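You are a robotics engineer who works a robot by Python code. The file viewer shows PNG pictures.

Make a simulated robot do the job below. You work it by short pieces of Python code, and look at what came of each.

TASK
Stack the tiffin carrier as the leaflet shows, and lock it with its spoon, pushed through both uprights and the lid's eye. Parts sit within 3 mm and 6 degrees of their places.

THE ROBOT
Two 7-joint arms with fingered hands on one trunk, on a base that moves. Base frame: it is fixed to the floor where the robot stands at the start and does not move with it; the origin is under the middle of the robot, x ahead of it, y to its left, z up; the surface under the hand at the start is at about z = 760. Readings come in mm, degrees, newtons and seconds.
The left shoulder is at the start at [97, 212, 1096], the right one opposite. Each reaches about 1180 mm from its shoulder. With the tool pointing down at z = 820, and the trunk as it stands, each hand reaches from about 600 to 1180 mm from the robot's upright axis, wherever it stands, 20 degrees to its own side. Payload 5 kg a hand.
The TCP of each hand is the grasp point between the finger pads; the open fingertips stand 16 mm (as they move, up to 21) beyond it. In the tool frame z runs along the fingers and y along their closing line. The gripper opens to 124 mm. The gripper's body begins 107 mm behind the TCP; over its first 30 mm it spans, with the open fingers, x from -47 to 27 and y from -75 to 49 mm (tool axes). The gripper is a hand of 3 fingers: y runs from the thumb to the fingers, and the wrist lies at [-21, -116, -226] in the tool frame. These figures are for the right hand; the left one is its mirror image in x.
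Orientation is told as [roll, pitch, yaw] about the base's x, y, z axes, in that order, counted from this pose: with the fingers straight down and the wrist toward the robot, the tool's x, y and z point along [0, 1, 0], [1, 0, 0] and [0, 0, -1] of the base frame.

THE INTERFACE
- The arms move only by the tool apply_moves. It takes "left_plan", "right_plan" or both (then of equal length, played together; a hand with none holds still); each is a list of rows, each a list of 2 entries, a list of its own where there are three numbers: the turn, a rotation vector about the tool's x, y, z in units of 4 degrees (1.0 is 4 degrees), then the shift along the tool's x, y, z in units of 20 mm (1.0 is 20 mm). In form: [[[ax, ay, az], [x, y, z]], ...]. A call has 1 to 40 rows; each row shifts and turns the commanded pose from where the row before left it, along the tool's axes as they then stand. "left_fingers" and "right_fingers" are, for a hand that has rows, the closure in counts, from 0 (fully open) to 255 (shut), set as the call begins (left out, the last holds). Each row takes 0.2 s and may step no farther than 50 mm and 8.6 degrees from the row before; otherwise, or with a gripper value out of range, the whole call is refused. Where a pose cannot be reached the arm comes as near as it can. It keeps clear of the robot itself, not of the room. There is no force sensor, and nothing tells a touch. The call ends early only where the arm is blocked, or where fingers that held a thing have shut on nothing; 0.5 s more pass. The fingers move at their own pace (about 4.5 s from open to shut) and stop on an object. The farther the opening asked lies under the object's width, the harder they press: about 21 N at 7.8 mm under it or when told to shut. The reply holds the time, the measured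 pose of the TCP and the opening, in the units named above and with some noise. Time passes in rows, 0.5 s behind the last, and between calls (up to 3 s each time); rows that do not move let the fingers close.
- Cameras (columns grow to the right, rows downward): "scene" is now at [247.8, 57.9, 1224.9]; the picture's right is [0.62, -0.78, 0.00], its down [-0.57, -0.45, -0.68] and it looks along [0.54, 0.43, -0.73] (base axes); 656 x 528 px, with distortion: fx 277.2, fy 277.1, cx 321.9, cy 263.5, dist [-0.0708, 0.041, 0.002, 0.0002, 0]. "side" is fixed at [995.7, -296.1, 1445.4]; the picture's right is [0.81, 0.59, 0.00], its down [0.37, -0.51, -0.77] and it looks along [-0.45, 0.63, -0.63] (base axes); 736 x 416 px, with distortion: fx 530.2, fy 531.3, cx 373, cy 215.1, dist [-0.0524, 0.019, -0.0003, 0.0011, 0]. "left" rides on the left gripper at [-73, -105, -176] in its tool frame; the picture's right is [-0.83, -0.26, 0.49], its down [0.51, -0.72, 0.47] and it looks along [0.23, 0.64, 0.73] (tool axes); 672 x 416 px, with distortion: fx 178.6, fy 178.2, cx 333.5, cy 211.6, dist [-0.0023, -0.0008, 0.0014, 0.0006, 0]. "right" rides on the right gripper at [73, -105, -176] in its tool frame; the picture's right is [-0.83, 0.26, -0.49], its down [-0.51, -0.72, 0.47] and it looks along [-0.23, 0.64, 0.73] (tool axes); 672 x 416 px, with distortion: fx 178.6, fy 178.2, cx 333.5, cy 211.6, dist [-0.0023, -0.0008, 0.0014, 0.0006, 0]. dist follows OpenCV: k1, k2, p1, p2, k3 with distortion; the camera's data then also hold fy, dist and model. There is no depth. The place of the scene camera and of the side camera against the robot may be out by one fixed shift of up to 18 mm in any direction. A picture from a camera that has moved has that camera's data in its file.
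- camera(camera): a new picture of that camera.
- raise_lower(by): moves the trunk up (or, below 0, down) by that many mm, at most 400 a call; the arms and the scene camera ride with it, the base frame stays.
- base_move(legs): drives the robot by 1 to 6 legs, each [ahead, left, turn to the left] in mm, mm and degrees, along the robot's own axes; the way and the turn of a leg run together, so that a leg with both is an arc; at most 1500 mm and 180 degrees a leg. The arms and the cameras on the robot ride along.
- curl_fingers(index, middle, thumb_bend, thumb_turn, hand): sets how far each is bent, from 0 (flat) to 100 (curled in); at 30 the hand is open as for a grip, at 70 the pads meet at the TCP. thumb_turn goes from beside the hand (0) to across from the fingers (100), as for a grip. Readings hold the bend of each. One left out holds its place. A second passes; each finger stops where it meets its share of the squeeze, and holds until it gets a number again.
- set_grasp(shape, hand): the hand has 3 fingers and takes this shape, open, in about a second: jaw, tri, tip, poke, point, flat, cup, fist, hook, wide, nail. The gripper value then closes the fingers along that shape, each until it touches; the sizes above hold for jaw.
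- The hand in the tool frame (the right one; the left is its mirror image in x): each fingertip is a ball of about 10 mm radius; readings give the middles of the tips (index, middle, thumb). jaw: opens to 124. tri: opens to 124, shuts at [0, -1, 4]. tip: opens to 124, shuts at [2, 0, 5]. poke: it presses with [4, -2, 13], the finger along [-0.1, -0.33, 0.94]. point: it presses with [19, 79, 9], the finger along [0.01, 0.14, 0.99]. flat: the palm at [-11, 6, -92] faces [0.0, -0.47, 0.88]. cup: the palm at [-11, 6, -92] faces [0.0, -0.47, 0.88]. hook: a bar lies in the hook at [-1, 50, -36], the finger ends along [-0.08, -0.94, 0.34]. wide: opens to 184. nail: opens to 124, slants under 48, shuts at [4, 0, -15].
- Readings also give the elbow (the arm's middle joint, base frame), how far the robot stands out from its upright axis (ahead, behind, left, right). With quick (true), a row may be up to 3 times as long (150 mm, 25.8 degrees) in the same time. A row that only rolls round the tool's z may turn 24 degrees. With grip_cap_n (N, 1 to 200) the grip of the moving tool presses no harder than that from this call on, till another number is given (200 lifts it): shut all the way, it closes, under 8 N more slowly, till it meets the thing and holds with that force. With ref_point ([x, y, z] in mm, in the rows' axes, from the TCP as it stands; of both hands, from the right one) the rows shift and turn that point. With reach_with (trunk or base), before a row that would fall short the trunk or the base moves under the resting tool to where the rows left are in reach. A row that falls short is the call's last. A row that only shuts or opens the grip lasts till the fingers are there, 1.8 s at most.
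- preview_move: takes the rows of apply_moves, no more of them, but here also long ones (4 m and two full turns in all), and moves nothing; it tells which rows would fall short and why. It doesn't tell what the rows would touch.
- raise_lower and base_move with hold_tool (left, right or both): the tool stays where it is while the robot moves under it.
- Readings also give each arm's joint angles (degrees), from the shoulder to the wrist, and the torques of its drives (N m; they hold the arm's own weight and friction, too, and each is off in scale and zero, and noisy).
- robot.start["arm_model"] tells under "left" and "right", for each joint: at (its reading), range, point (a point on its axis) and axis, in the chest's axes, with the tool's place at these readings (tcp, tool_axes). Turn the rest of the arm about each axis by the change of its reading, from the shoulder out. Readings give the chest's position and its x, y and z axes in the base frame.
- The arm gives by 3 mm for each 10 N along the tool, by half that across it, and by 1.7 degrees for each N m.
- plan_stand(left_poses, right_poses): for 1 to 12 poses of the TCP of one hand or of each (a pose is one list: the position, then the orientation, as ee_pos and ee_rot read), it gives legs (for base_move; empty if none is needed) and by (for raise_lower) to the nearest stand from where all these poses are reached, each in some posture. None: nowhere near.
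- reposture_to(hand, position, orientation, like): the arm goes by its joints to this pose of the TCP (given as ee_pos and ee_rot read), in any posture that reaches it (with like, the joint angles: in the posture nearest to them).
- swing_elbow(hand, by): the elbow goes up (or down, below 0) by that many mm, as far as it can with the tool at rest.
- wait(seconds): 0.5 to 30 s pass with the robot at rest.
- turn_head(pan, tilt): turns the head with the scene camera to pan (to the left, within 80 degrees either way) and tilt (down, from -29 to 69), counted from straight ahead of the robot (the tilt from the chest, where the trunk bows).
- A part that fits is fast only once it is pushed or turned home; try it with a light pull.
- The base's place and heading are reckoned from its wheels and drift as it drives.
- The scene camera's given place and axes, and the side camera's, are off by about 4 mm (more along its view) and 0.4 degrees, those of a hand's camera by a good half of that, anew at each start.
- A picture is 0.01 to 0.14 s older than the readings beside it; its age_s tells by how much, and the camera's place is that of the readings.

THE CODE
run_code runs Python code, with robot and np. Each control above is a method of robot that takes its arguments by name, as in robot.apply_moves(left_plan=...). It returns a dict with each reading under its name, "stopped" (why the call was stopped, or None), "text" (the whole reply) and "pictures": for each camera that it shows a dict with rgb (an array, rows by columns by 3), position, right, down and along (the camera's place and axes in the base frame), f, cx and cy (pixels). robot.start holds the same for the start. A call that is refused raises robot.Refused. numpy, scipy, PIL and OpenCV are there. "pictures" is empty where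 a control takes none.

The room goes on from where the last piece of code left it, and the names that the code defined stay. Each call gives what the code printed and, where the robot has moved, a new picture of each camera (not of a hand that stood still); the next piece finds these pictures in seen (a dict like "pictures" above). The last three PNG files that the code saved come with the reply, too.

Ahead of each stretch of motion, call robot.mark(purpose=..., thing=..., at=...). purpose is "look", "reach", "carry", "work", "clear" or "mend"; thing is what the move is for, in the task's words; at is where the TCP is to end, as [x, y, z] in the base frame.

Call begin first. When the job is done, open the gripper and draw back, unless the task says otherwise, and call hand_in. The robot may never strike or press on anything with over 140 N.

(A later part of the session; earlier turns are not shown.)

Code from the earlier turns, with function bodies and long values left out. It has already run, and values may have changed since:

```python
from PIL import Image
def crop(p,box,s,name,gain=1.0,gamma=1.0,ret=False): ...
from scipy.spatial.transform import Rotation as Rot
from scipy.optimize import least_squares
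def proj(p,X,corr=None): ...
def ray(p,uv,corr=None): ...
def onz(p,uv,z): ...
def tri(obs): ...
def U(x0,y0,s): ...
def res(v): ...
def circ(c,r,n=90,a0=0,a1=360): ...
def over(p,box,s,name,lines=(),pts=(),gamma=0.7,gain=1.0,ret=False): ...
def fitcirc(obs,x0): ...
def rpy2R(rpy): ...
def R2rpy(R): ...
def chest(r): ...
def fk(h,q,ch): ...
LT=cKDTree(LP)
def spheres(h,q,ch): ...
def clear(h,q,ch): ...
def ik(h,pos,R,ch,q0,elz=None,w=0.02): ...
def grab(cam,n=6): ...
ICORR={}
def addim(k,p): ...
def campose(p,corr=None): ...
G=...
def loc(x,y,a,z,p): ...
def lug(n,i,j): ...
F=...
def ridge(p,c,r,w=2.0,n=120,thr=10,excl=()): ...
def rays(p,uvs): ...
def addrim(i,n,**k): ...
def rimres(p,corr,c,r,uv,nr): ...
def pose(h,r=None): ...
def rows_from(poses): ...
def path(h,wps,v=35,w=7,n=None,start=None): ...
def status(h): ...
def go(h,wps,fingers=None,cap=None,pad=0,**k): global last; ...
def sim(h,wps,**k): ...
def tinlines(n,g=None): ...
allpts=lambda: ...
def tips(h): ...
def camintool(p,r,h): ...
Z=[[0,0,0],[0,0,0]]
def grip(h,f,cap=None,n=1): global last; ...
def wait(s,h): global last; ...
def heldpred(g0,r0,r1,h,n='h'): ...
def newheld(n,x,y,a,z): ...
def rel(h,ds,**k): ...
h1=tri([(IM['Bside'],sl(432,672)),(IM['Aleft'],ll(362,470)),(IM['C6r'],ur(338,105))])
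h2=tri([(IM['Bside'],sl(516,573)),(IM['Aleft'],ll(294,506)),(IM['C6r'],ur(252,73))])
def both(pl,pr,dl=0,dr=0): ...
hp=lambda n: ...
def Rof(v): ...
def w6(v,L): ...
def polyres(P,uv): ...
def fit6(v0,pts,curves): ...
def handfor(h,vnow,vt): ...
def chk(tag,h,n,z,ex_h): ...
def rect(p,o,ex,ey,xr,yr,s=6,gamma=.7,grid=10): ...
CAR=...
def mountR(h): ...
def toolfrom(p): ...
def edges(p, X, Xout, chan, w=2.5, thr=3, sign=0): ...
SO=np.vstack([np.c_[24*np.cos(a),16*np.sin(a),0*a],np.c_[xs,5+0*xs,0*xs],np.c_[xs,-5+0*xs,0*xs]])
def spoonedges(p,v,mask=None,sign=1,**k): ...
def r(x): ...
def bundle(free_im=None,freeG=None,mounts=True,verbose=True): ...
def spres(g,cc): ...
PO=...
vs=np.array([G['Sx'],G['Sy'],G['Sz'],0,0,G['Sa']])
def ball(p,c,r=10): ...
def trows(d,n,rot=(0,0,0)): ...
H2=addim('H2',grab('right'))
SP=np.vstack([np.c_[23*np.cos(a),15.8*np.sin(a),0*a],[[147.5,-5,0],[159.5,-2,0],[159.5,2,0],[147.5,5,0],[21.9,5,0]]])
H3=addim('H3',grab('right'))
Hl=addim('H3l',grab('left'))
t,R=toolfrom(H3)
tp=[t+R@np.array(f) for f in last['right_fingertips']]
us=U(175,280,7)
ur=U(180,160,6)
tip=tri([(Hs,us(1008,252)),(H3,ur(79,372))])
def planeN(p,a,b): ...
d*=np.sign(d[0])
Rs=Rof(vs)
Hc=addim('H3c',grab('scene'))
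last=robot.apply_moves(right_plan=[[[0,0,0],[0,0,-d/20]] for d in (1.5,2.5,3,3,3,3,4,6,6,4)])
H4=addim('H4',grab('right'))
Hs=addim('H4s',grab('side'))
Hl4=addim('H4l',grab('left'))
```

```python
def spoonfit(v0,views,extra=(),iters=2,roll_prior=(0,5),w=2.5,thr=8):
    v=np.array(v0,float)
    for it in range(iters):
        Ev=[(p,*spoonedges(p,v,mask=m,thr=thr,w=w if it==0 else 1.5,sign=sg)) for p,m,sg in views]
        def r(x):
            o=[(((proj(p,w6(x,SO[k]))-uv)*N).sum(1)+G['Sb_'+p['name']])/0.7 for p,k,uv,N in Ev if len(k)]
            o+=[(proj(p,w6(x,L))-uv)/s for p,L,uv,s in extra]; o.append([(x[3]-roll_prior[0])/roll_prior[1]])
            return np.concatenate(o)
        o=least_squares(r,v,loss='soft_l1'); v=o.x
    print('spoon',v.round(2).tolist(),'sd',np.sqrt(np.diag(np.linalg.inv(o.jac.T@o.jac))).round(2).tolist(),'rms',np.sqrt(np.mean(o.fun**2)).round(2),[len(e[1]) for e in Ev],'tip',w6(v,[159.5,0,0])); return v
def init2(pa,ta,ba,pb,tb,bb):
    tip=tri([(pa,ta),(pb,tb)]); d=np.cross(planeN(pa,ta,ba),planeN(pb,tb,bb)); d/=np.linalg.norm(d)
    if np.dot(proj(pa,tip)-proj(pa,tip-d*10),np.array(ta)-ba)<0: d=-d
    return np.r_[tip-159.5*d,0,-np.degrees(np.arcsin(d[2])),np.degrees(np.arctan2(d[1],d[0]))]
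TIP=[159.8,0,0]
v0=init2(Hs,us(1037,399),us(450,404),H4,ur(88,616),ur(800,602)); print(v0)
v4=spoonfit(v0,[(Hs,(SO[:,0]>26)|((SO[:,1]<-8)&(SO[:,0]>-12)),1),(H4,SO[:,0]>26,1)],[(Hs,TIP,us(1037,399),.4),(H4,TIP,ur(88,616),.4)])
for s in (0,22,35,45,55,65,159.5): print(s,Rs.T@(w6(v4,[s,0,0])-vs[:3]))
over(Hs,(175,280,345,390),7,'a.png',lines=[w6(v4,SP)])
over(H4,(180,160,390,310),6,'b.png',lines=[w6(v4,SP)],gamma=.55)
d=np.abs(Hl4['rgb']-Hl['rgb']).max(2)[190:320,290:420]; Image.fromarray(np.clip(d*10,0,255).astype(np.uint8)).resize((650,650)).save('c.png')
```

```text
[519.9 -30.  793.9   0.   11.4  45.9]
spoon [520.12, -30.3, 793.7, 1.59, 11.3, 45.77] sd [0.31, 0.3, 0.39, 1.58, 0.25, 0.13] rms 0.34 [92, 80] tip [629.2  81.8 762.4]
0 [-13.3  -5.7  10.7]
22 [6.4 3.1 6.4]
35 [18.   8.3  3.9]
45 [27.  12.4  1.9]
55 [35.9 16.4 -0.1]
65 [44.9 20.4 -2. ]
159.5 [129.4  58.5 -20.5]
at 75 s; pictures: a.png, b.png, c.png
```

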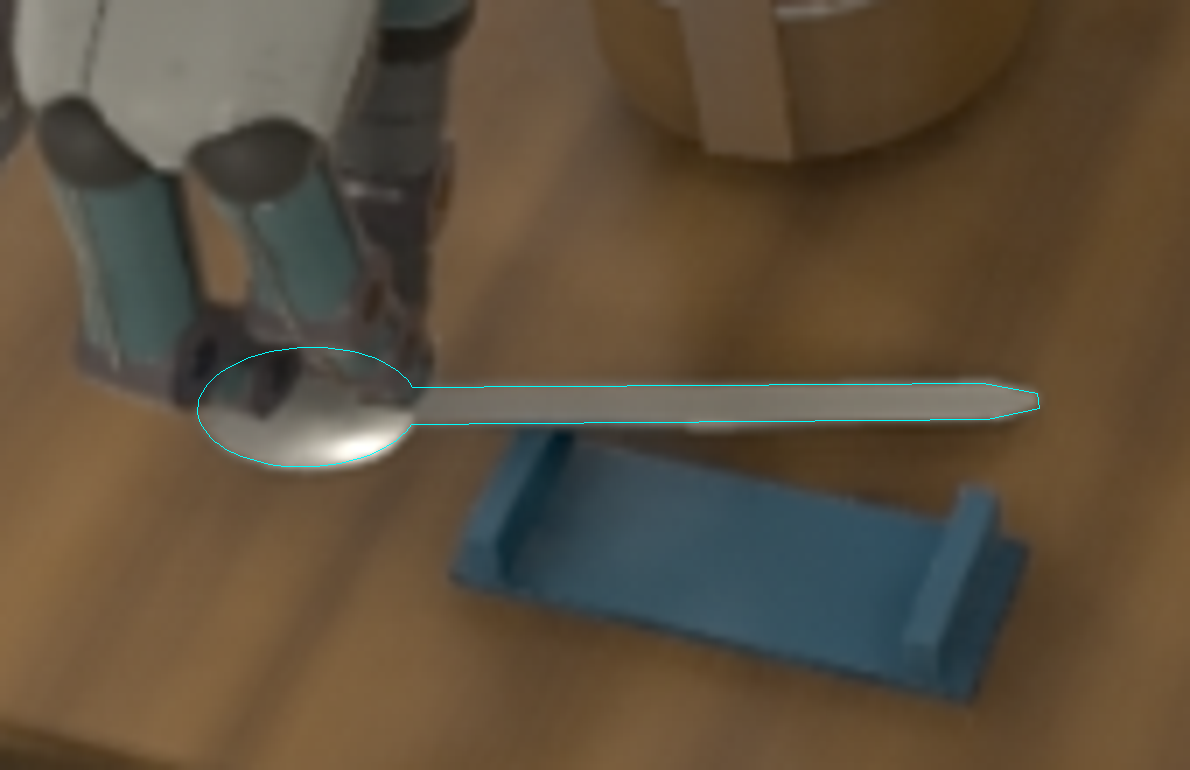

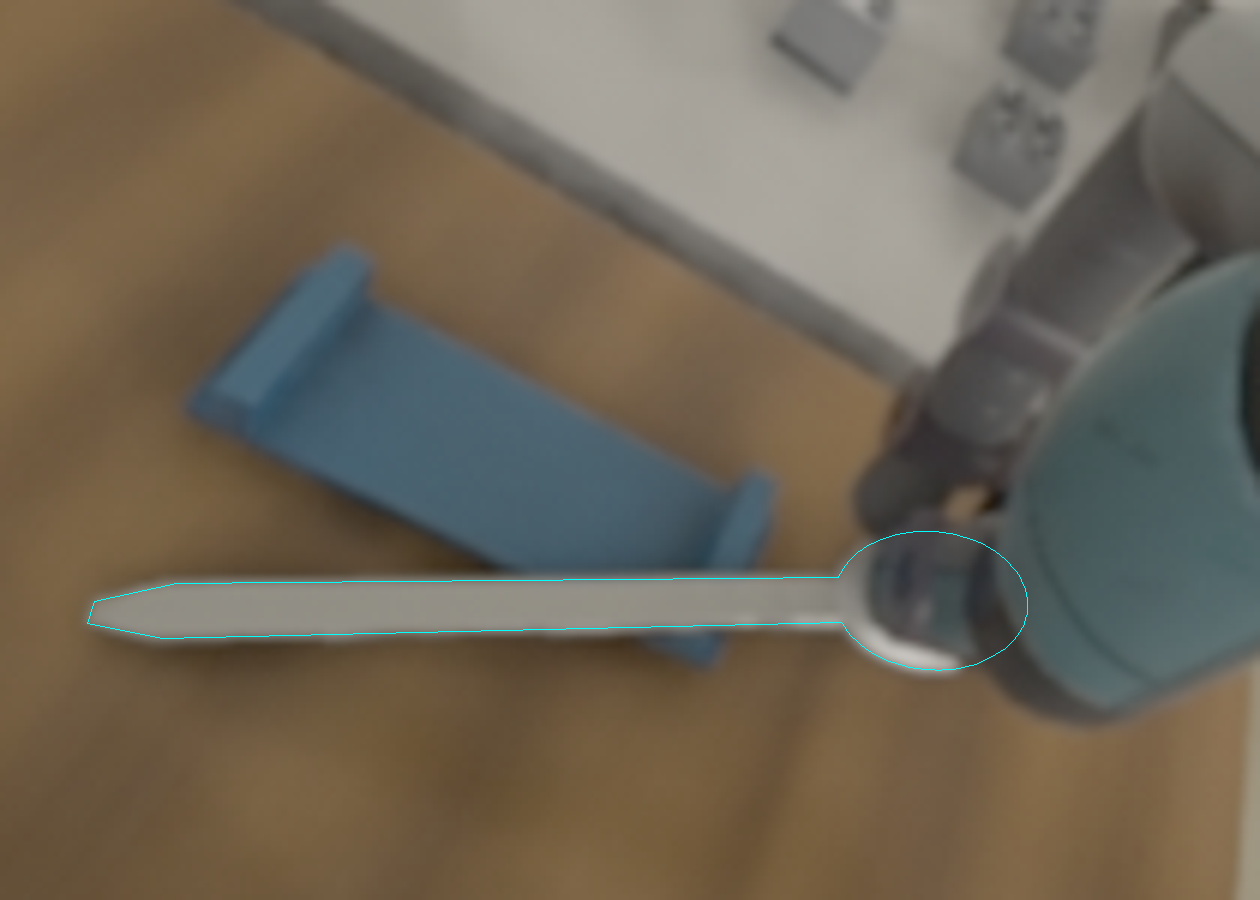

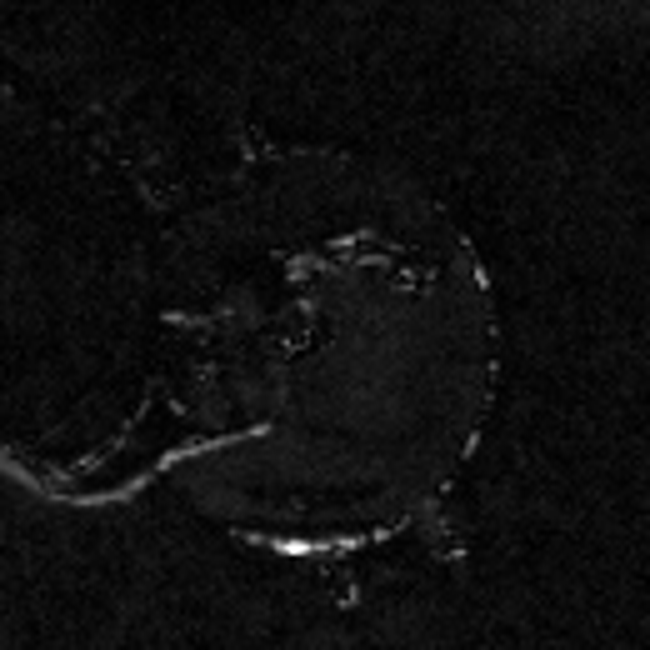

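```python
def spoon_grasp(v,s_t,dz=0,tilt=3.0):
    Rv=Rof(v); R=np.c_[-Rv[:,0],Rv[:,1],-Rv[:,2]]@Rot.from_euler('x',-tilt,degrees=True).as_matrix()
    return w6(v,[s_t,0,0])-R@np.array([0,-0.8,4.2+dz]),R
tg,Rg=spoon_grasp(v4,64); print(tg,R2rpy(Rg),Rg[:,1].round(3).tolist())
for f in ([9,14,4.9],[-15.7,14,4.9],[0,-15.5,3.3],[9,21,4.9],[-15.7,21,4.9],[0,-22.5,3.3]): print(Rof(v4).T@(tg+Rg@f-v4[:3]),Rs.T@(tg+Rg@f-vs[:3]))
rg_=R2rpy(Rg)
W=[[545,-35,885,0,0,-50],[580,-50,895,0,0,40],[590,-15,850,*rg_]]
def simcar(h,W,**k):
    q=np.array(last[h+'_joint angles']); ch=chest(last); out=[]
    for p,R in path(h,W,**k):
        q,e=ik(h,p,R,ch,q); s=spheres(h,q,ch); out.append([e,(np.linalg.norm(s[:,None,:3]-CAR[None],axis=2)-s[:,None,3]).min(),*q,fk(h,q,ch)[2][3][2],R2rpy(R)[2]])
    return np.array(out)
print(simcar('right',W+[[*tg,*rg_],[590,-15,860,*rg_],[600,-30,925,0,-3,208.6],[545,71,925,0,-3,208.6]])[::2])
```

```text
[564.1  15.6 785.3] [ 11.3  -4.5 134.9] [-0.703, 0.707, 0.078]
[55.  14.8  0.1] [29.9 29.9  0.4]
[79.7 14.8  0.1] [52.  39.9 -4.4]
[ 64.  -14.7   0.1] [50.   6.6 -2.1]
[55.  21.8  0.4] [27.2 36.3  1. ]
[79.7 21.8  0.4] [49.3 46.3 -3.9]
[ 64.  -21.7  -0.2] [52.7  0.2 -2.6]
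[[   0.    27.5   73.6   20.3 -101.6  102.1   47.  -110.3  155.3 1168.9  -68.5]
 [   0.    39.7   76.9   22.4 -102.6  106.8   46.1 -109.3  150.2 1194.4  -61.5]
 [   0.    56.1   81.9   26.  -105.4  113.    42.7 -104.4  139.5 1233.3  -47.5]
 [   0.    73.6   85.    28.9 -109.   116.    37.7  -96.2  129.1 1256.4  -33.5]
 [   0.    92.5   87.8   32.  -112.3  118.1   33.3  -86.6  118.6 1277.5  -19.6]
 [   0.   111.6   90.4   35.1 -115.2  119.2   29.9  -75.7  107.9 1296.9   -5.6]
 [   0.   125.1   93.1   37.8 -118.   119.    28.2  -63.8   96.8 1315.4    8.4]
 [   0.   123.1   96.2   39.5 -121.2  117.7   28.8  -51.    85.3 1335.4   22.4]
 [   0.   115.6  100.4   39.6 -126.   115.3   31.9  -37.6   73.2 1361.5   36.4]
 [   0.   100.   106.6   36.6 -134.1  112.    37.1  -22.5   62.2 1401.4   50.3]
 [   0.    84.2  113.8   29.  -145.9  107.4   39.5   -4.4   57.1 1454.2   64.3]
 [   0.    69.2  112.1   28.5 -144.3  101.6  -17.5   11.1  103.8 1442.8   78.2]
 [   0.    56.   108.3   28.5 -139.4   95.   -20.    25.8   95.5 1416.3   92. ]
 [   0.    46.   105.    25.9 -136.2   87.7  -21.3   39.9   87.3 1394.   105.8]
 [   0.    38.7  102.2   21.4 -134.4   79.9  -22.7   53.2   79.6 1373.5  119.6]
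 [   0.    29.    98.8   15.  -133.8   71.   -24.8   65.2   72.2 1347.1  133.4]
 [   0.    -4.4   93.4   10.9 -134.    67.   -25.6   63.3   71.  1302.8  134.9]
 [   0.     9.9   96.2   12.5 -133.9   68.8  -25.3   64.8   71.4 1325.5  134.9]
 [   0.    32.9  100.4   13.5 -133.4   70.6  -26.7   70.2   68.2 1360.8  141.5]
 [   0.    47.9  101.7   11.6 -133.2   70.3  -30.9   76.    59.6 1371.6  155.3]
 [   0.    65.4  102.8    9.8 -133.    70.7  -35.3   80.5   50.6 1380.3  169.2]
 [   0.    84.3  103.8    8.3 -133.    71.7  -40.1   84.    41.2 1388.9 -177. ]
 [   0.   103.4  104.8    7.1 -133.    73.4  -45.2   86.5   31.6 1397.9 -163.2]
 [   0.   108.6  105.8    5.6 -132.9   75.6  -49.4   87.8   24.2 1405.6 -151.4]
 [   0.    52.5  105.3    1.2 -131.1   76.7  -47.5   86.5   29.3 1402.8 -151.4]
 [   0.    35.1  105.    -1.2 -130.1   76.7  -46.6   85.9   31.6 1400.3 -151.4]]
at 75 s; pictures: none, as the robot has not moved
```

```python
W=[[545,-35,880,0,0,-50],[580,-55,895,0,0,40],[595,-25,845,*rg_]]
pr=path('right',W,v=25,w=7.6); rr_=rows_from(pr); print(len(rr_))
pv=robot.preview_move(right_plan=rr_)['text']; print(pv); assert 'every row' in pv
up=pose('left')[1].T@np.array([0,0,8.]); rl=trows(up,3)+[Z]*(len(rr_)-3)
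robot.mark(purpose="mend",thing="spoon",at=tg.tolist())
last=robot.apply_moves(left_plan=rl,right_plan=rr_,right_fingers=200); status('left'); status('right')
H5=addim('H5',grab('right')); Hs=addim('H5s',grab('side')); Hl5=addim('H5l',grab('left'))
Image.fromarray(np.hstack([np.array(crop(p,(300,195,410,320),6,None,gamma=.6,ret=True)) for p in (Hl4,Hl5)])).save('a.png')
crop(Hs,(435,150,535,245),9,'b.png',gamma=.7)
```

```text
30
every row is in reach
right fingertips at the last pose, as now bent (base frame): [[583.0, -28.0, 843.0], [601.0, -11.0, 839.0], [600.0, -32.0, 842.0]]
stopped: None | t 84.5
left [687.1, 487.4, 834.1] [0.3, 12.0, 1.8] w 10.7 [[-8.9, 13.4, 3.8], [14.8, 11.7, 4.0], [-0.3, -17.0, 4.2]] q [88.9, 61.7, -113.0, 83.0, 71.4, -36.4, 36.5] tq [31.54, 3.82, 14.48, -4.43, -0.02, 0.62, 0.41] el [262.3, 616.0, 1314.3] chest [-8.1, 0.2, 1374.2] clear [67.9 47.2]
stopped: None | t 84.5
right [596.2, -25.6, 846.9] [11.2, -4.6, 133.1] w 26.2 [[9.3, 22.6, 6.1], [-15.8, 22.5, 4.8], [-0.2, -24.8, 4.5]] q [72.0, 23.1, -84.2, 68.6, 110.8, -86.4, -89.5] tq [43.83, 3.54, 15.16, 8.17, 1.4, -0.42, -0.1] el [417.7, -366.7, 1167.0] chest [-8.1, 0.2, 1374.2] clear [204.6 251.1]
at 84 s; pictures: scene, right, left, side, a.png, b.png
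```

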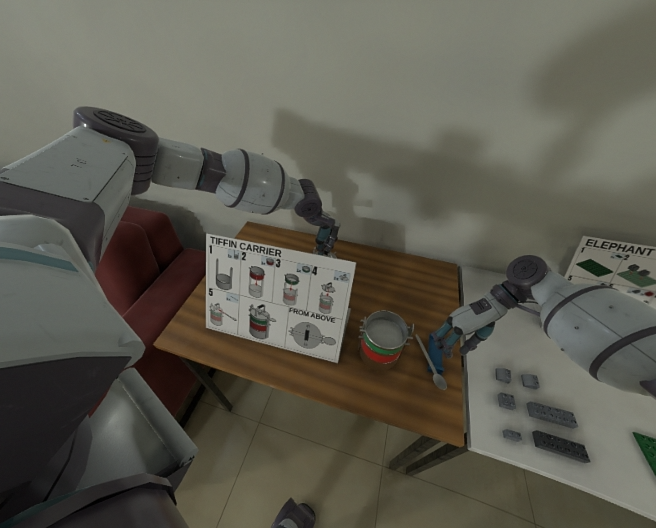

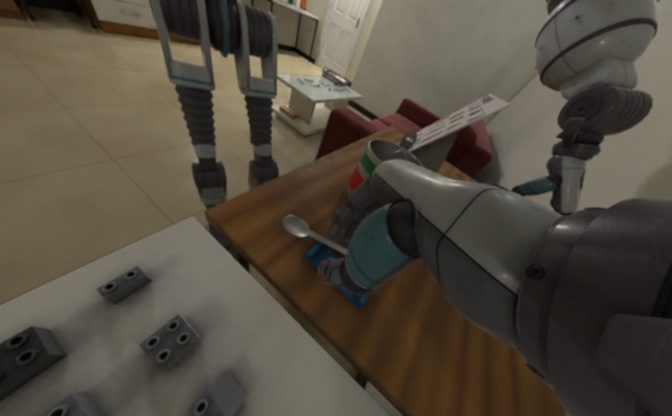

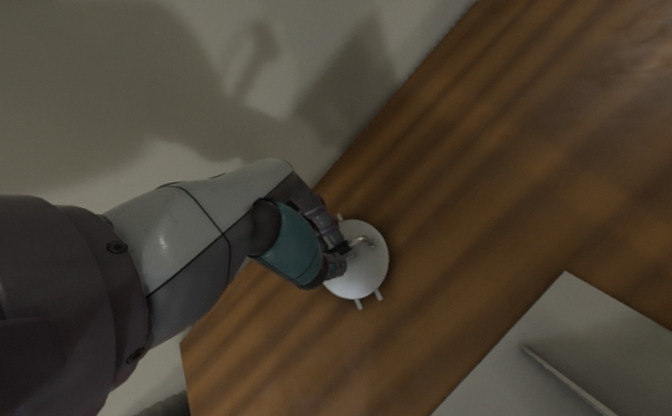

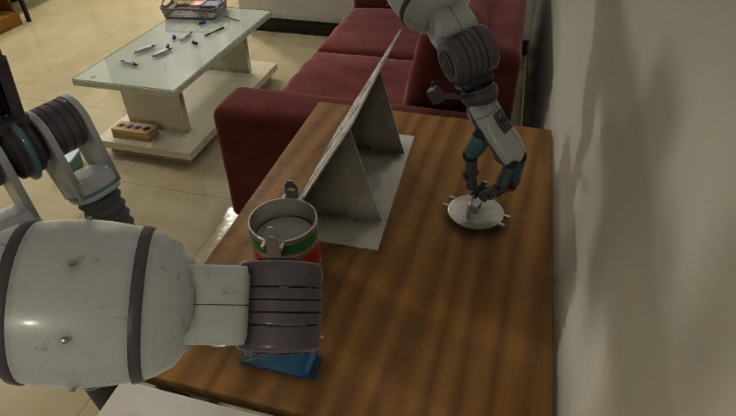

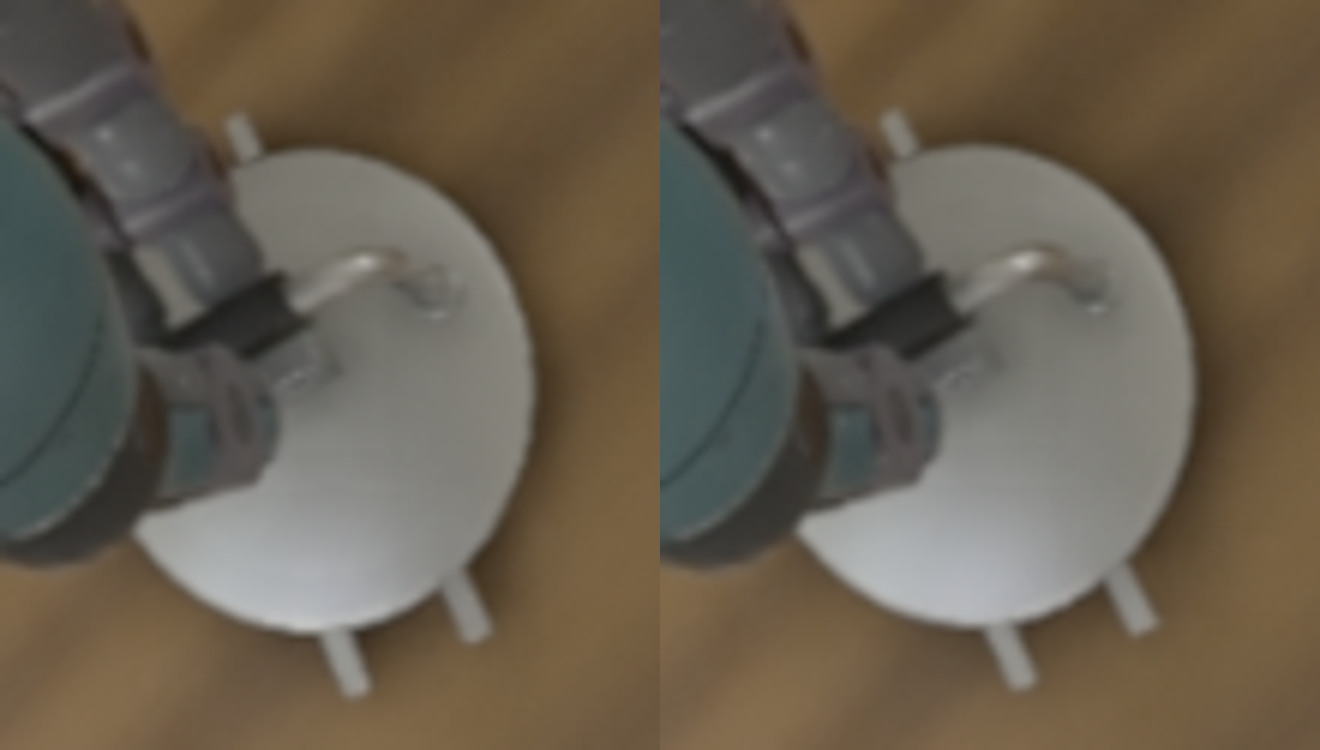

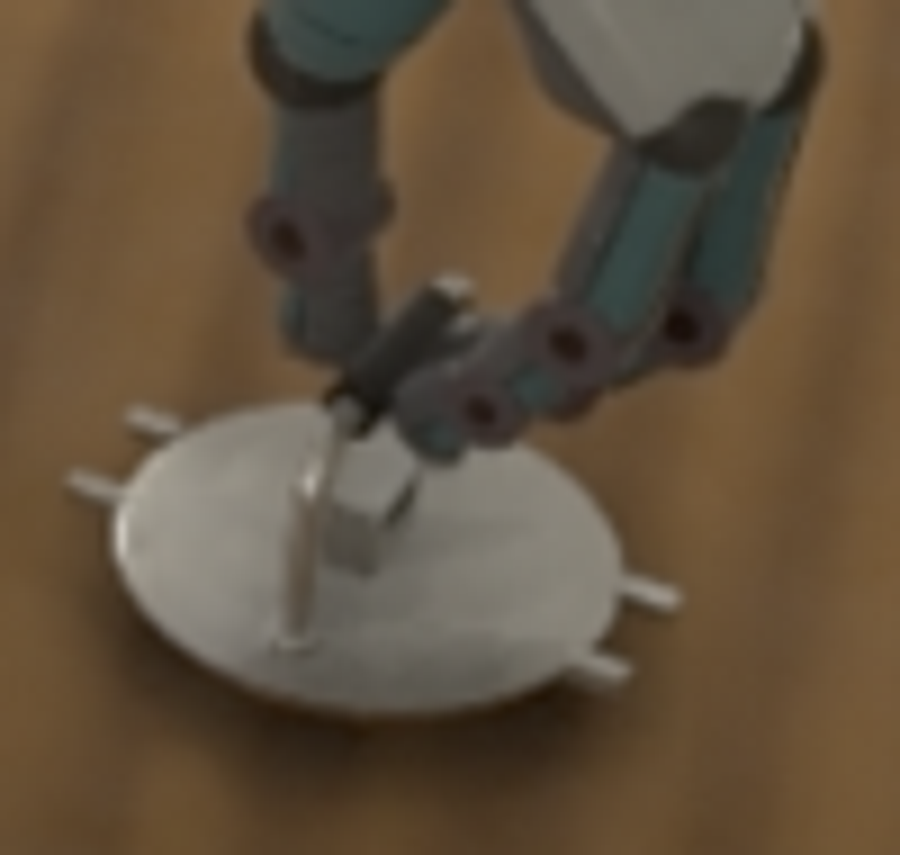

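```python
us=U(435,150,9); ul=U(300,195,6)
LL={'++':(66.2,14.5,0),'+-':(66.2,-14.5,0),'-+':(-66.2,14.5,0),'--':(-66.2,-14.5,0)}
pts=[(Hs,LL['-+'],us(127,414),.5),(Hs,LL['--'],us(68,479),.5),(Hs,LL['++'],us(679,600),.5),(Hs,LL['+-'],us(628,673),.5),(Hl5,LL['+-'],ul(891-660,111),.5),(Hl5,LL['--'],ul(1147-660,630),.5),(Hl5,LL['-+'],ul(1023-660,688),.5)]
vl=fit6([685,489,782,0,0,1.7],pts,[])
LT_=lambda x,y,z,a:handfor('left',vl,np.array([x,y,z,0,0,a]))
W=[LT_(688,486,830,1),LT_(700,380,945,-10),LT_(660,225,978,-32),LT_(530,149,976,-57),LT_(504.3,143.7,962,-61.6)]
print(np.array(W)); pl=path('left',W,v=28); rl,_,m=both(pl,[pose('right')]); dl=min(LT.query(p-[0,0,52])[0] for p,R in pl)-68; print('lid-leaflet',dl)
assert dl>25 and m[2:].min()>15 and m[0]>-1
robot.mark(purpose="carry",thing="lid",at=LT_(504.3,143.7,909,-61.6)[:3].tolist())
last=robot.apply_moves(left_plan=rl); status('left')
J1=addim('J1',grab('left')); Js=addim('J1s',grab('side')); Jr=addim('J1r',grab('right')); Jc=addim('J1c',grab('scene'))
vl=np.array([504.3,143.7,962,0,0,-61.6]); LE=circ([0,0,0],55,n=181)
lp=lambda v:[w6(v,L) for L in LL.values()]
over(J1,(290,190,430,340),7,'a.png',lines=[w6(vl,LE)]+tinlines('m'),pts=lp(vl)+hp('m'),gamma=.6)
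over(Js,(230,120,345,270),7,'b.png',lines=[w6(vl,LE)],pts=lp(vl)+hp('m'))
over(Jc,(335,270,445,380),9,'c.png',lines=[w6(vl,LE)],pts=lp(vl)+hp('m'))
```

```text
pose [684.11, 488.59, 782.22, 0.35, -1.8, 2.77] sd [0.36, 0.56, 0.77, 2.32, 0.69, 0.5] rms 0.65 [ 1.3 -0.2  1.4  0.   0.5 -0.1  0.3 -0.   0.3  0.1  0.2  0.7  1.1  0.1]
[[ 692.6  485.1  881.8   -0.1   13.8   -0.1]
 [ 704.3  378.2  996.8   -0.1   13.8  -11.1]
 [ 663.3  221.7 1029.8   -0.1   13.8  -33.1]
 [ 531.6  144.6 1027.8   -0.1   13.8  -58.1]
 [ 505.6  139.2 1013.8   -0.1   13.8  -62.7]]
rows 23 min[-errL,-errR,arms,Lleaf,Lwall,Rleaf,Rwall,Lup,Rup] [ -0.   -0.   70.1  65.   43.  204.4 251.3 245.5 229.6] [ 102.4   55.3 -109.3  123.7   79.3  -52.2    7.7] [ 72.   23.1 -84.2  68.7 110.8 -86.5 -89.4]
lid-leaflet 54.232509028688256
stopped: None | t 89.5
left [505.1, 138.4, 1013.3] [-0.1, 13.5, -62.7] w 8.6 [[-9.5, 11.3, 4.8], [14.9, 12.4, 4.7], [-0.7, -17.4, 4.0]] q [102.1, 55.4, -109.2, 123.7, 79.2, -51.9, 7.5] tq [28.35, -2.35, 14.86, -1.22, 0.23, 0.62, 0.39] el [309.5, 586.4, 1378.1] chest [-8.2, -0.1, 1374.1] clear [ 97.2 359. ]
at 89 s; pictures: scene, left, side, a.png, b.png, c.png
```

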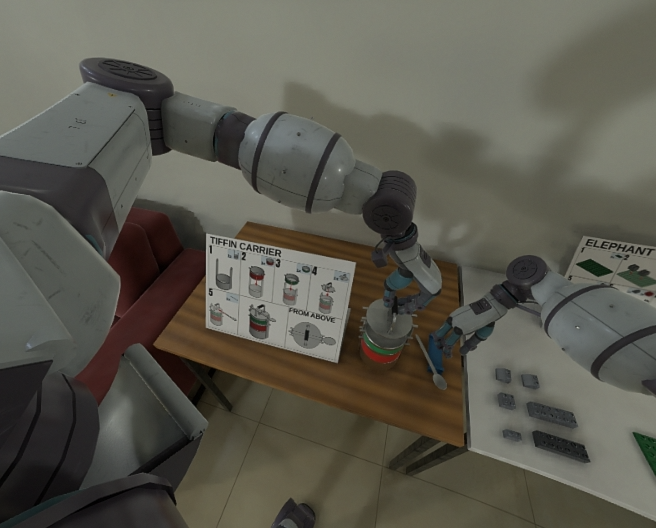

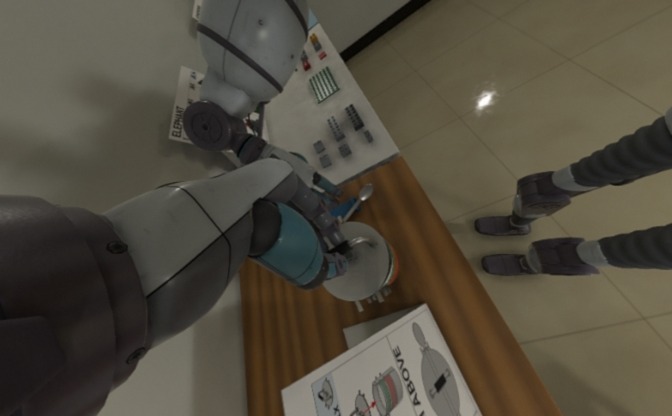

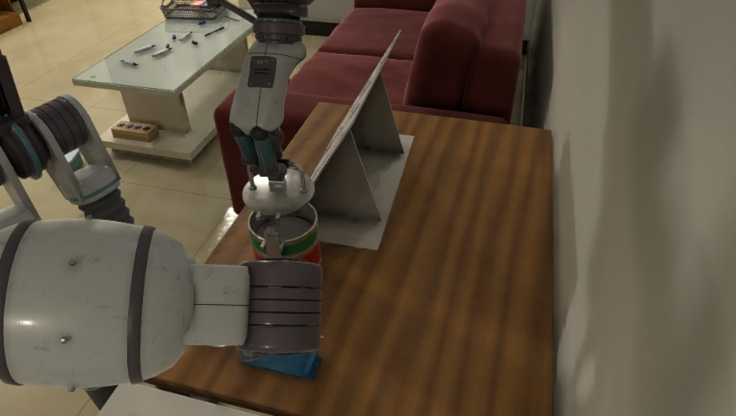

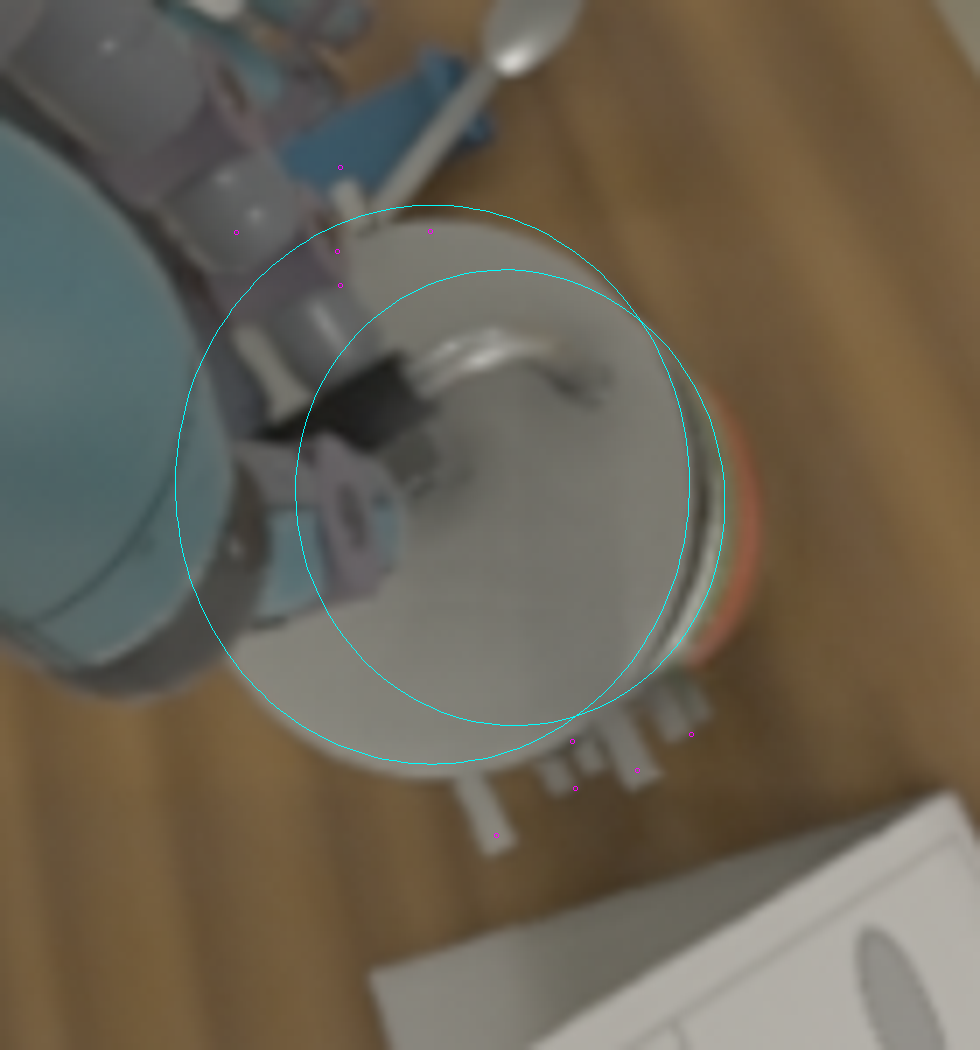

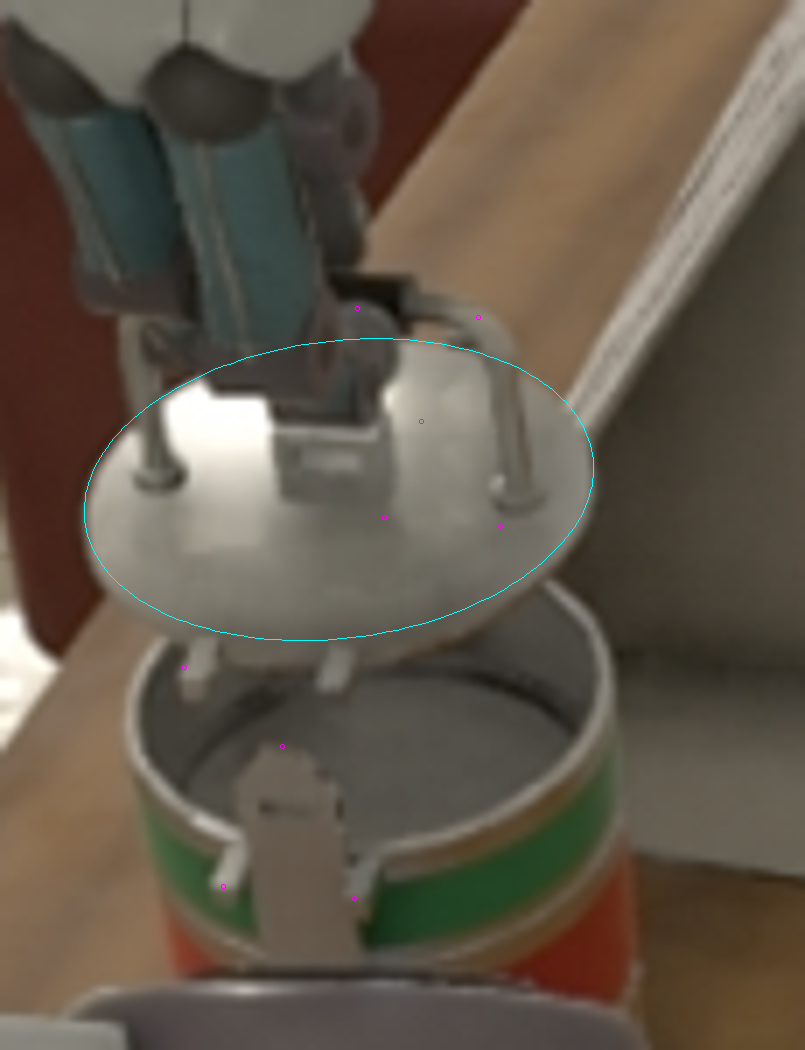

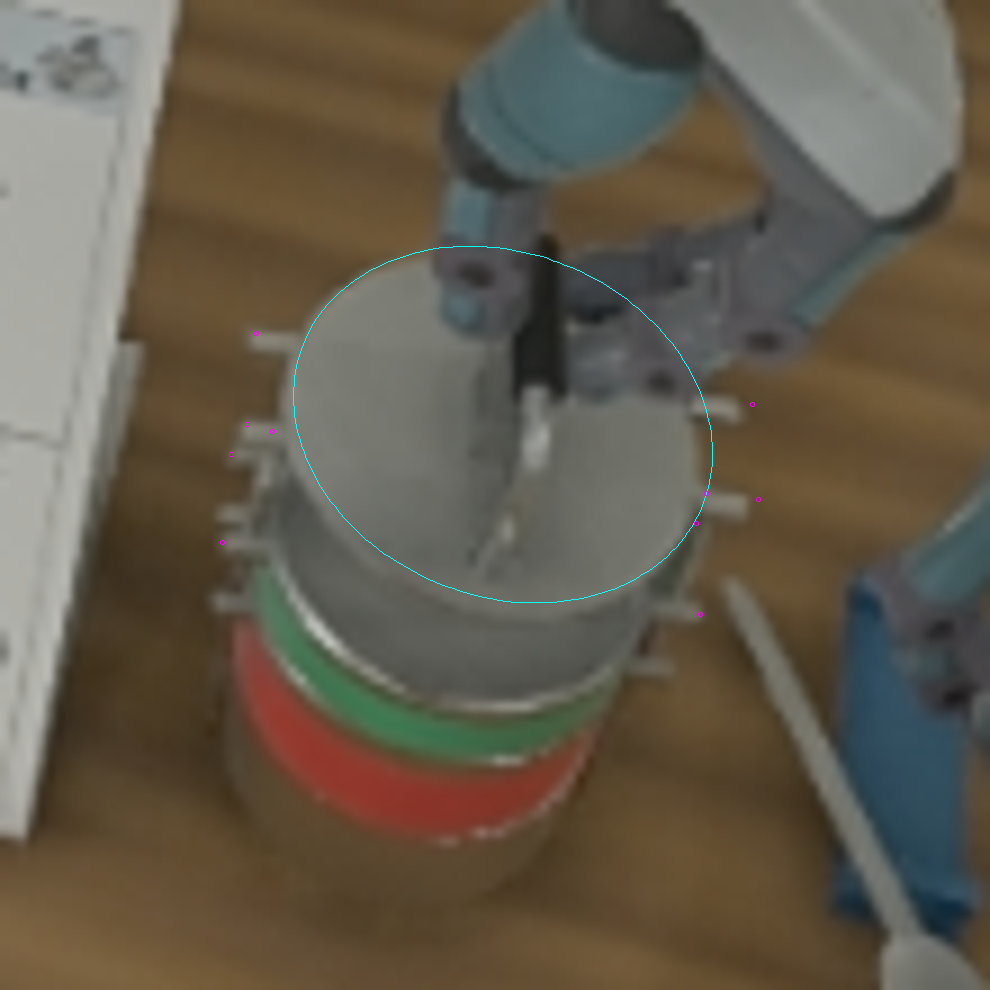

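```python
ua=U(290,190,7); us=U(230,120,7); uc=U(335,270,9)
PO+=[('J1','leafc',np.array(ua(368,972)),.6),('J1c','mLn',np.array(uc(222,542)),.5),('J1c','mRn',np.array(uc(700,612)),.5),('J1c','kLn',np.array(uc(210,600)),.5),('J1c','kRn',np.array(uc(674,668)),.5)]
print(addrim('J1c','m',thr=4,excl=[(270,140)]))
F['bowl4']=lambda g:v4[:3]
bundle(free_im=['J1','J1c'],freeG=['Sl'],mounts=False,verbose=False); print(ICORR['J1'],ICORR['J1c'])
pts=[(J1,LL['+-'],ua(343,182),.5),(J1,LL['--'],ua(647,782),.5),(J1,LL['-+'],ua(501,852),.5),(Js,LL['+-'],us(193,682),.5),(Js,LL['++'],us(328,689),.5),
(Jc,LL['-+'],uc(248,339),.4),(Jc,LL['--'],uc(240,430),.4),(Jc,LL['++'],uc(741,409),.4),(Jc,LL['+-'],uc(748,506),.4),
(Jc,(0,-22,49),uc(540,392),.7),(Js,(0,22,49),us(412,304),.7),(J1,(0,-22,49),ua(420,385),.8)]
vl=fit6(vl,pts,[])
over(J1,(290,170,430,340),7,'a.png',lines=[w6(vl,LE),w6(v4,SP)],pts=lp(vl)+hp('mk'),gamma=.6)
over(Js,(230,150,345,250),9,'b.png',lines=[w6(vl,LE)],pts=lp(vl)+[w6(vl,[0,s*39,0]) for s in(-1,1)]+[w6(vl,[6,0,z]) for z in(0,10,20)])
over(Jr,(340,80,470,200),8,'c.png',lines=[w6(vl,LE)],pts=lp(vl)+hp('m'),gamma=.6)
```

```text
39
[ 0.3 -0.1  0.   0.   0.1 -0. ] [ 0.  0. -0.  0. -0.  0.]
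pose [503.08, 145.41, 959.8, 0.71, 1.92, -60.78] sd [0.46, 0.31, 0.78, 0.92, 0.7, 0.36] rms 0.61 [ 0.9  0.1 -0.7 -0.8  0.7 -1.3  0.1 -0.8  0.7 -0.2 -0.  -0.8  0.2 -0.6 -0.4  0.3 -0.4 -0.3 -0.7 -0.4  0.3  0.3  1.1 -0.4]
at 89 s; pictures: a.png, b.png, c.png
```

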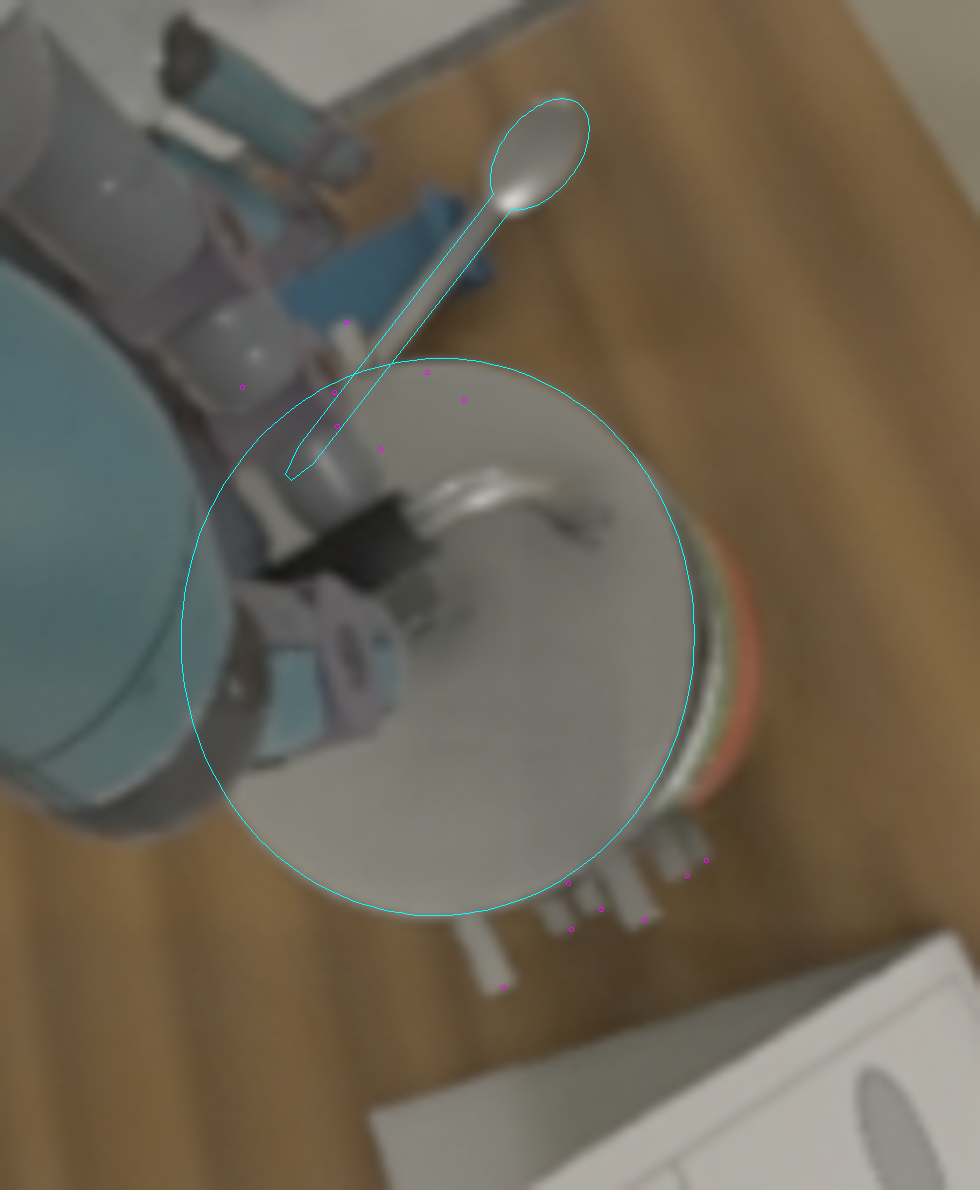

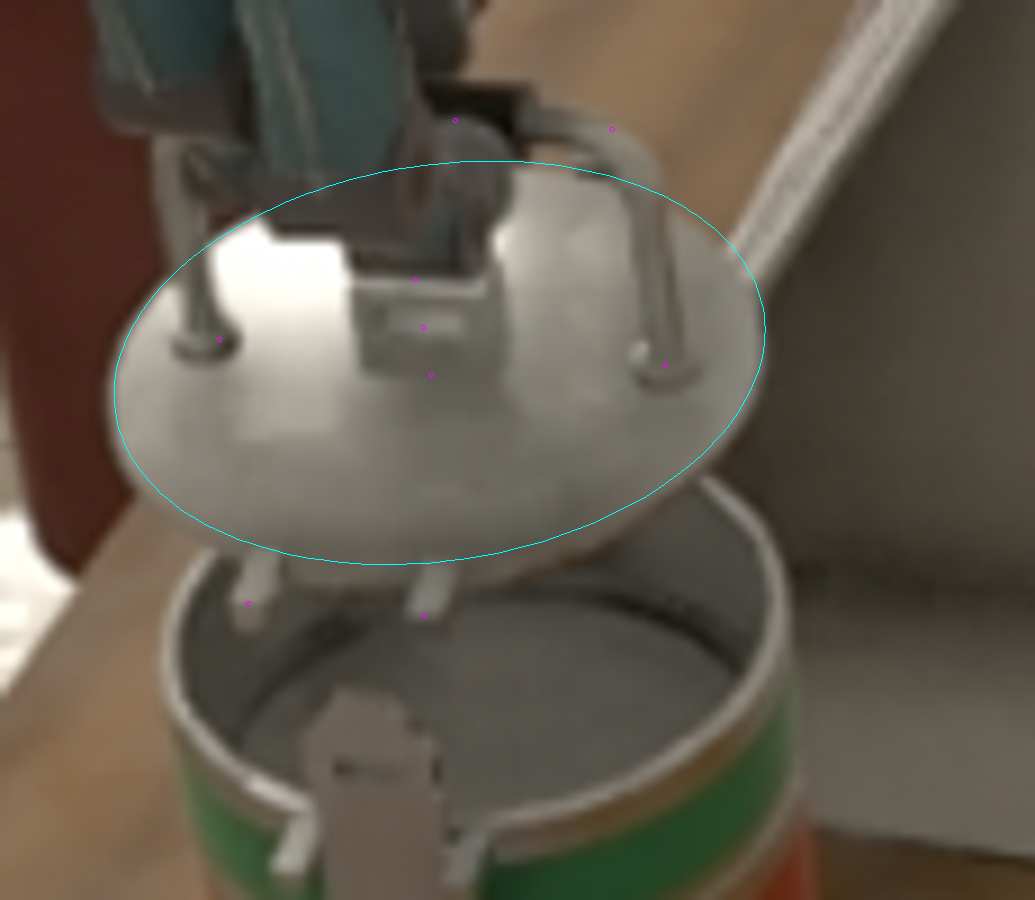

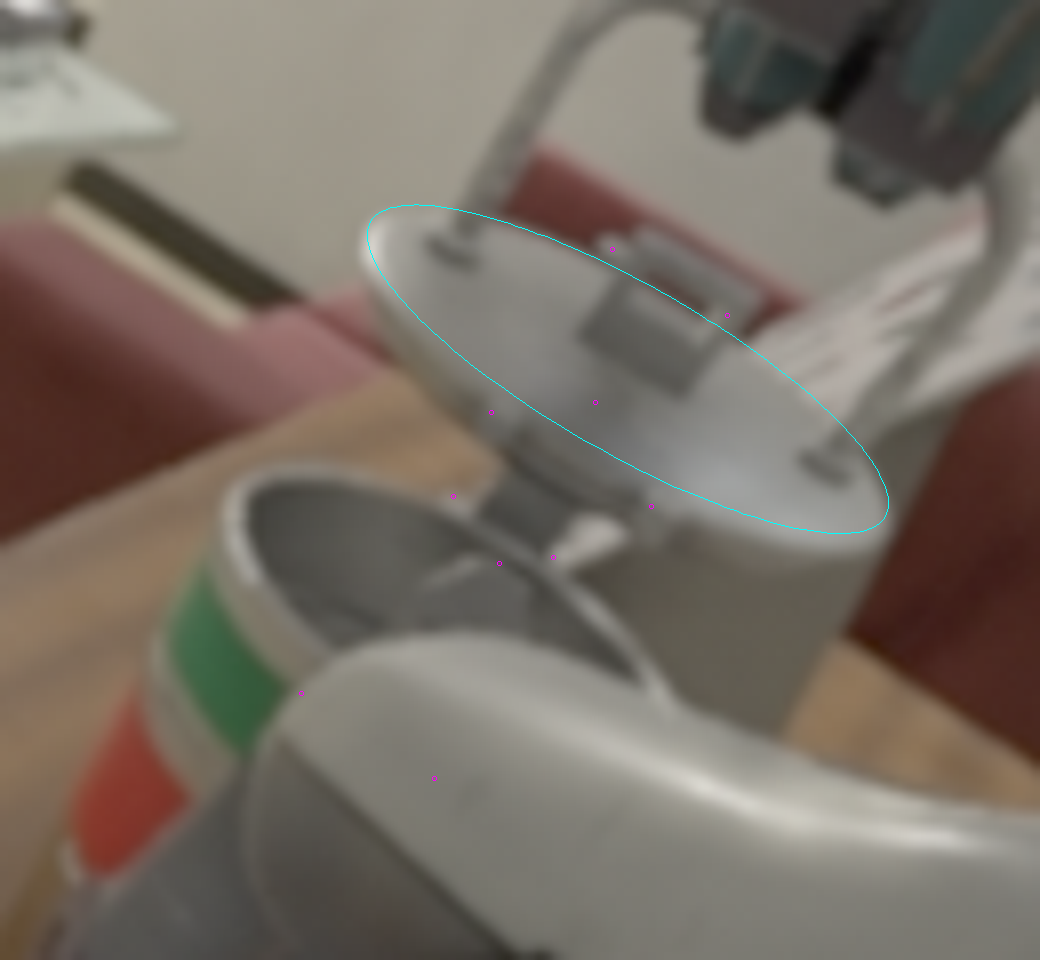

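```python
vl[3]=0.3; vl[4]=1.7
go('left',[LT_(504.2,143.5,954,-61.6),LT_(504.2,143.5,935,-61.6)],v=6,w=1.2)
J2=addim('J2',grab('left')); Js=addim('J2s',grab('side')); Jr=addim('J2r',grab('right')); Jc=addim('J2c',grab('scene'))
vl=np.array([504.2,143.5,935,0,0,-61.6])
over(Jr,(340,80,470,200),8,'a.png',lines=[w6(vl,LE)],pts=lp(vl),gamma=.6)
over(Js,(230,150,345,260),9,'b.png',lines=[w6(vl,LE)],pts=lp(vl))
Image.fromarray(np.hstack([np.array(over(J2,(310,205,410,320),8,None,lines=[w6(vl,LE)],pts=lp(vl),gamma=.6,ret=True)),np.array(over(Jc,(345,285,430,377),10,None,pts=lp(vl),ret=True))])).save('c.png')
```

```text
stopped: None | t 91.3
left [504.6, 138.6, 990.1] [-0.4, 12.0, -63.3] w 8.6 [[-9.5, 11.3, 4.8], [14.9, 12.4, 4.7], [-0.7, -17.4, 4.0]] q [99.9, 55.6, -110.5, 122.8, 77.1, -48.4, 6.8] tq [28.03, -2.21, 14.16, -0.71, 0.3, 0.79, 0.44] el [307.9, 588.6, 1365.8] chest [-8.8, -0.0, 1374.8] clear [ 84.5 358.9]
at 91 s; pictures: scene, left, side, a.png, b.png, c.png
```

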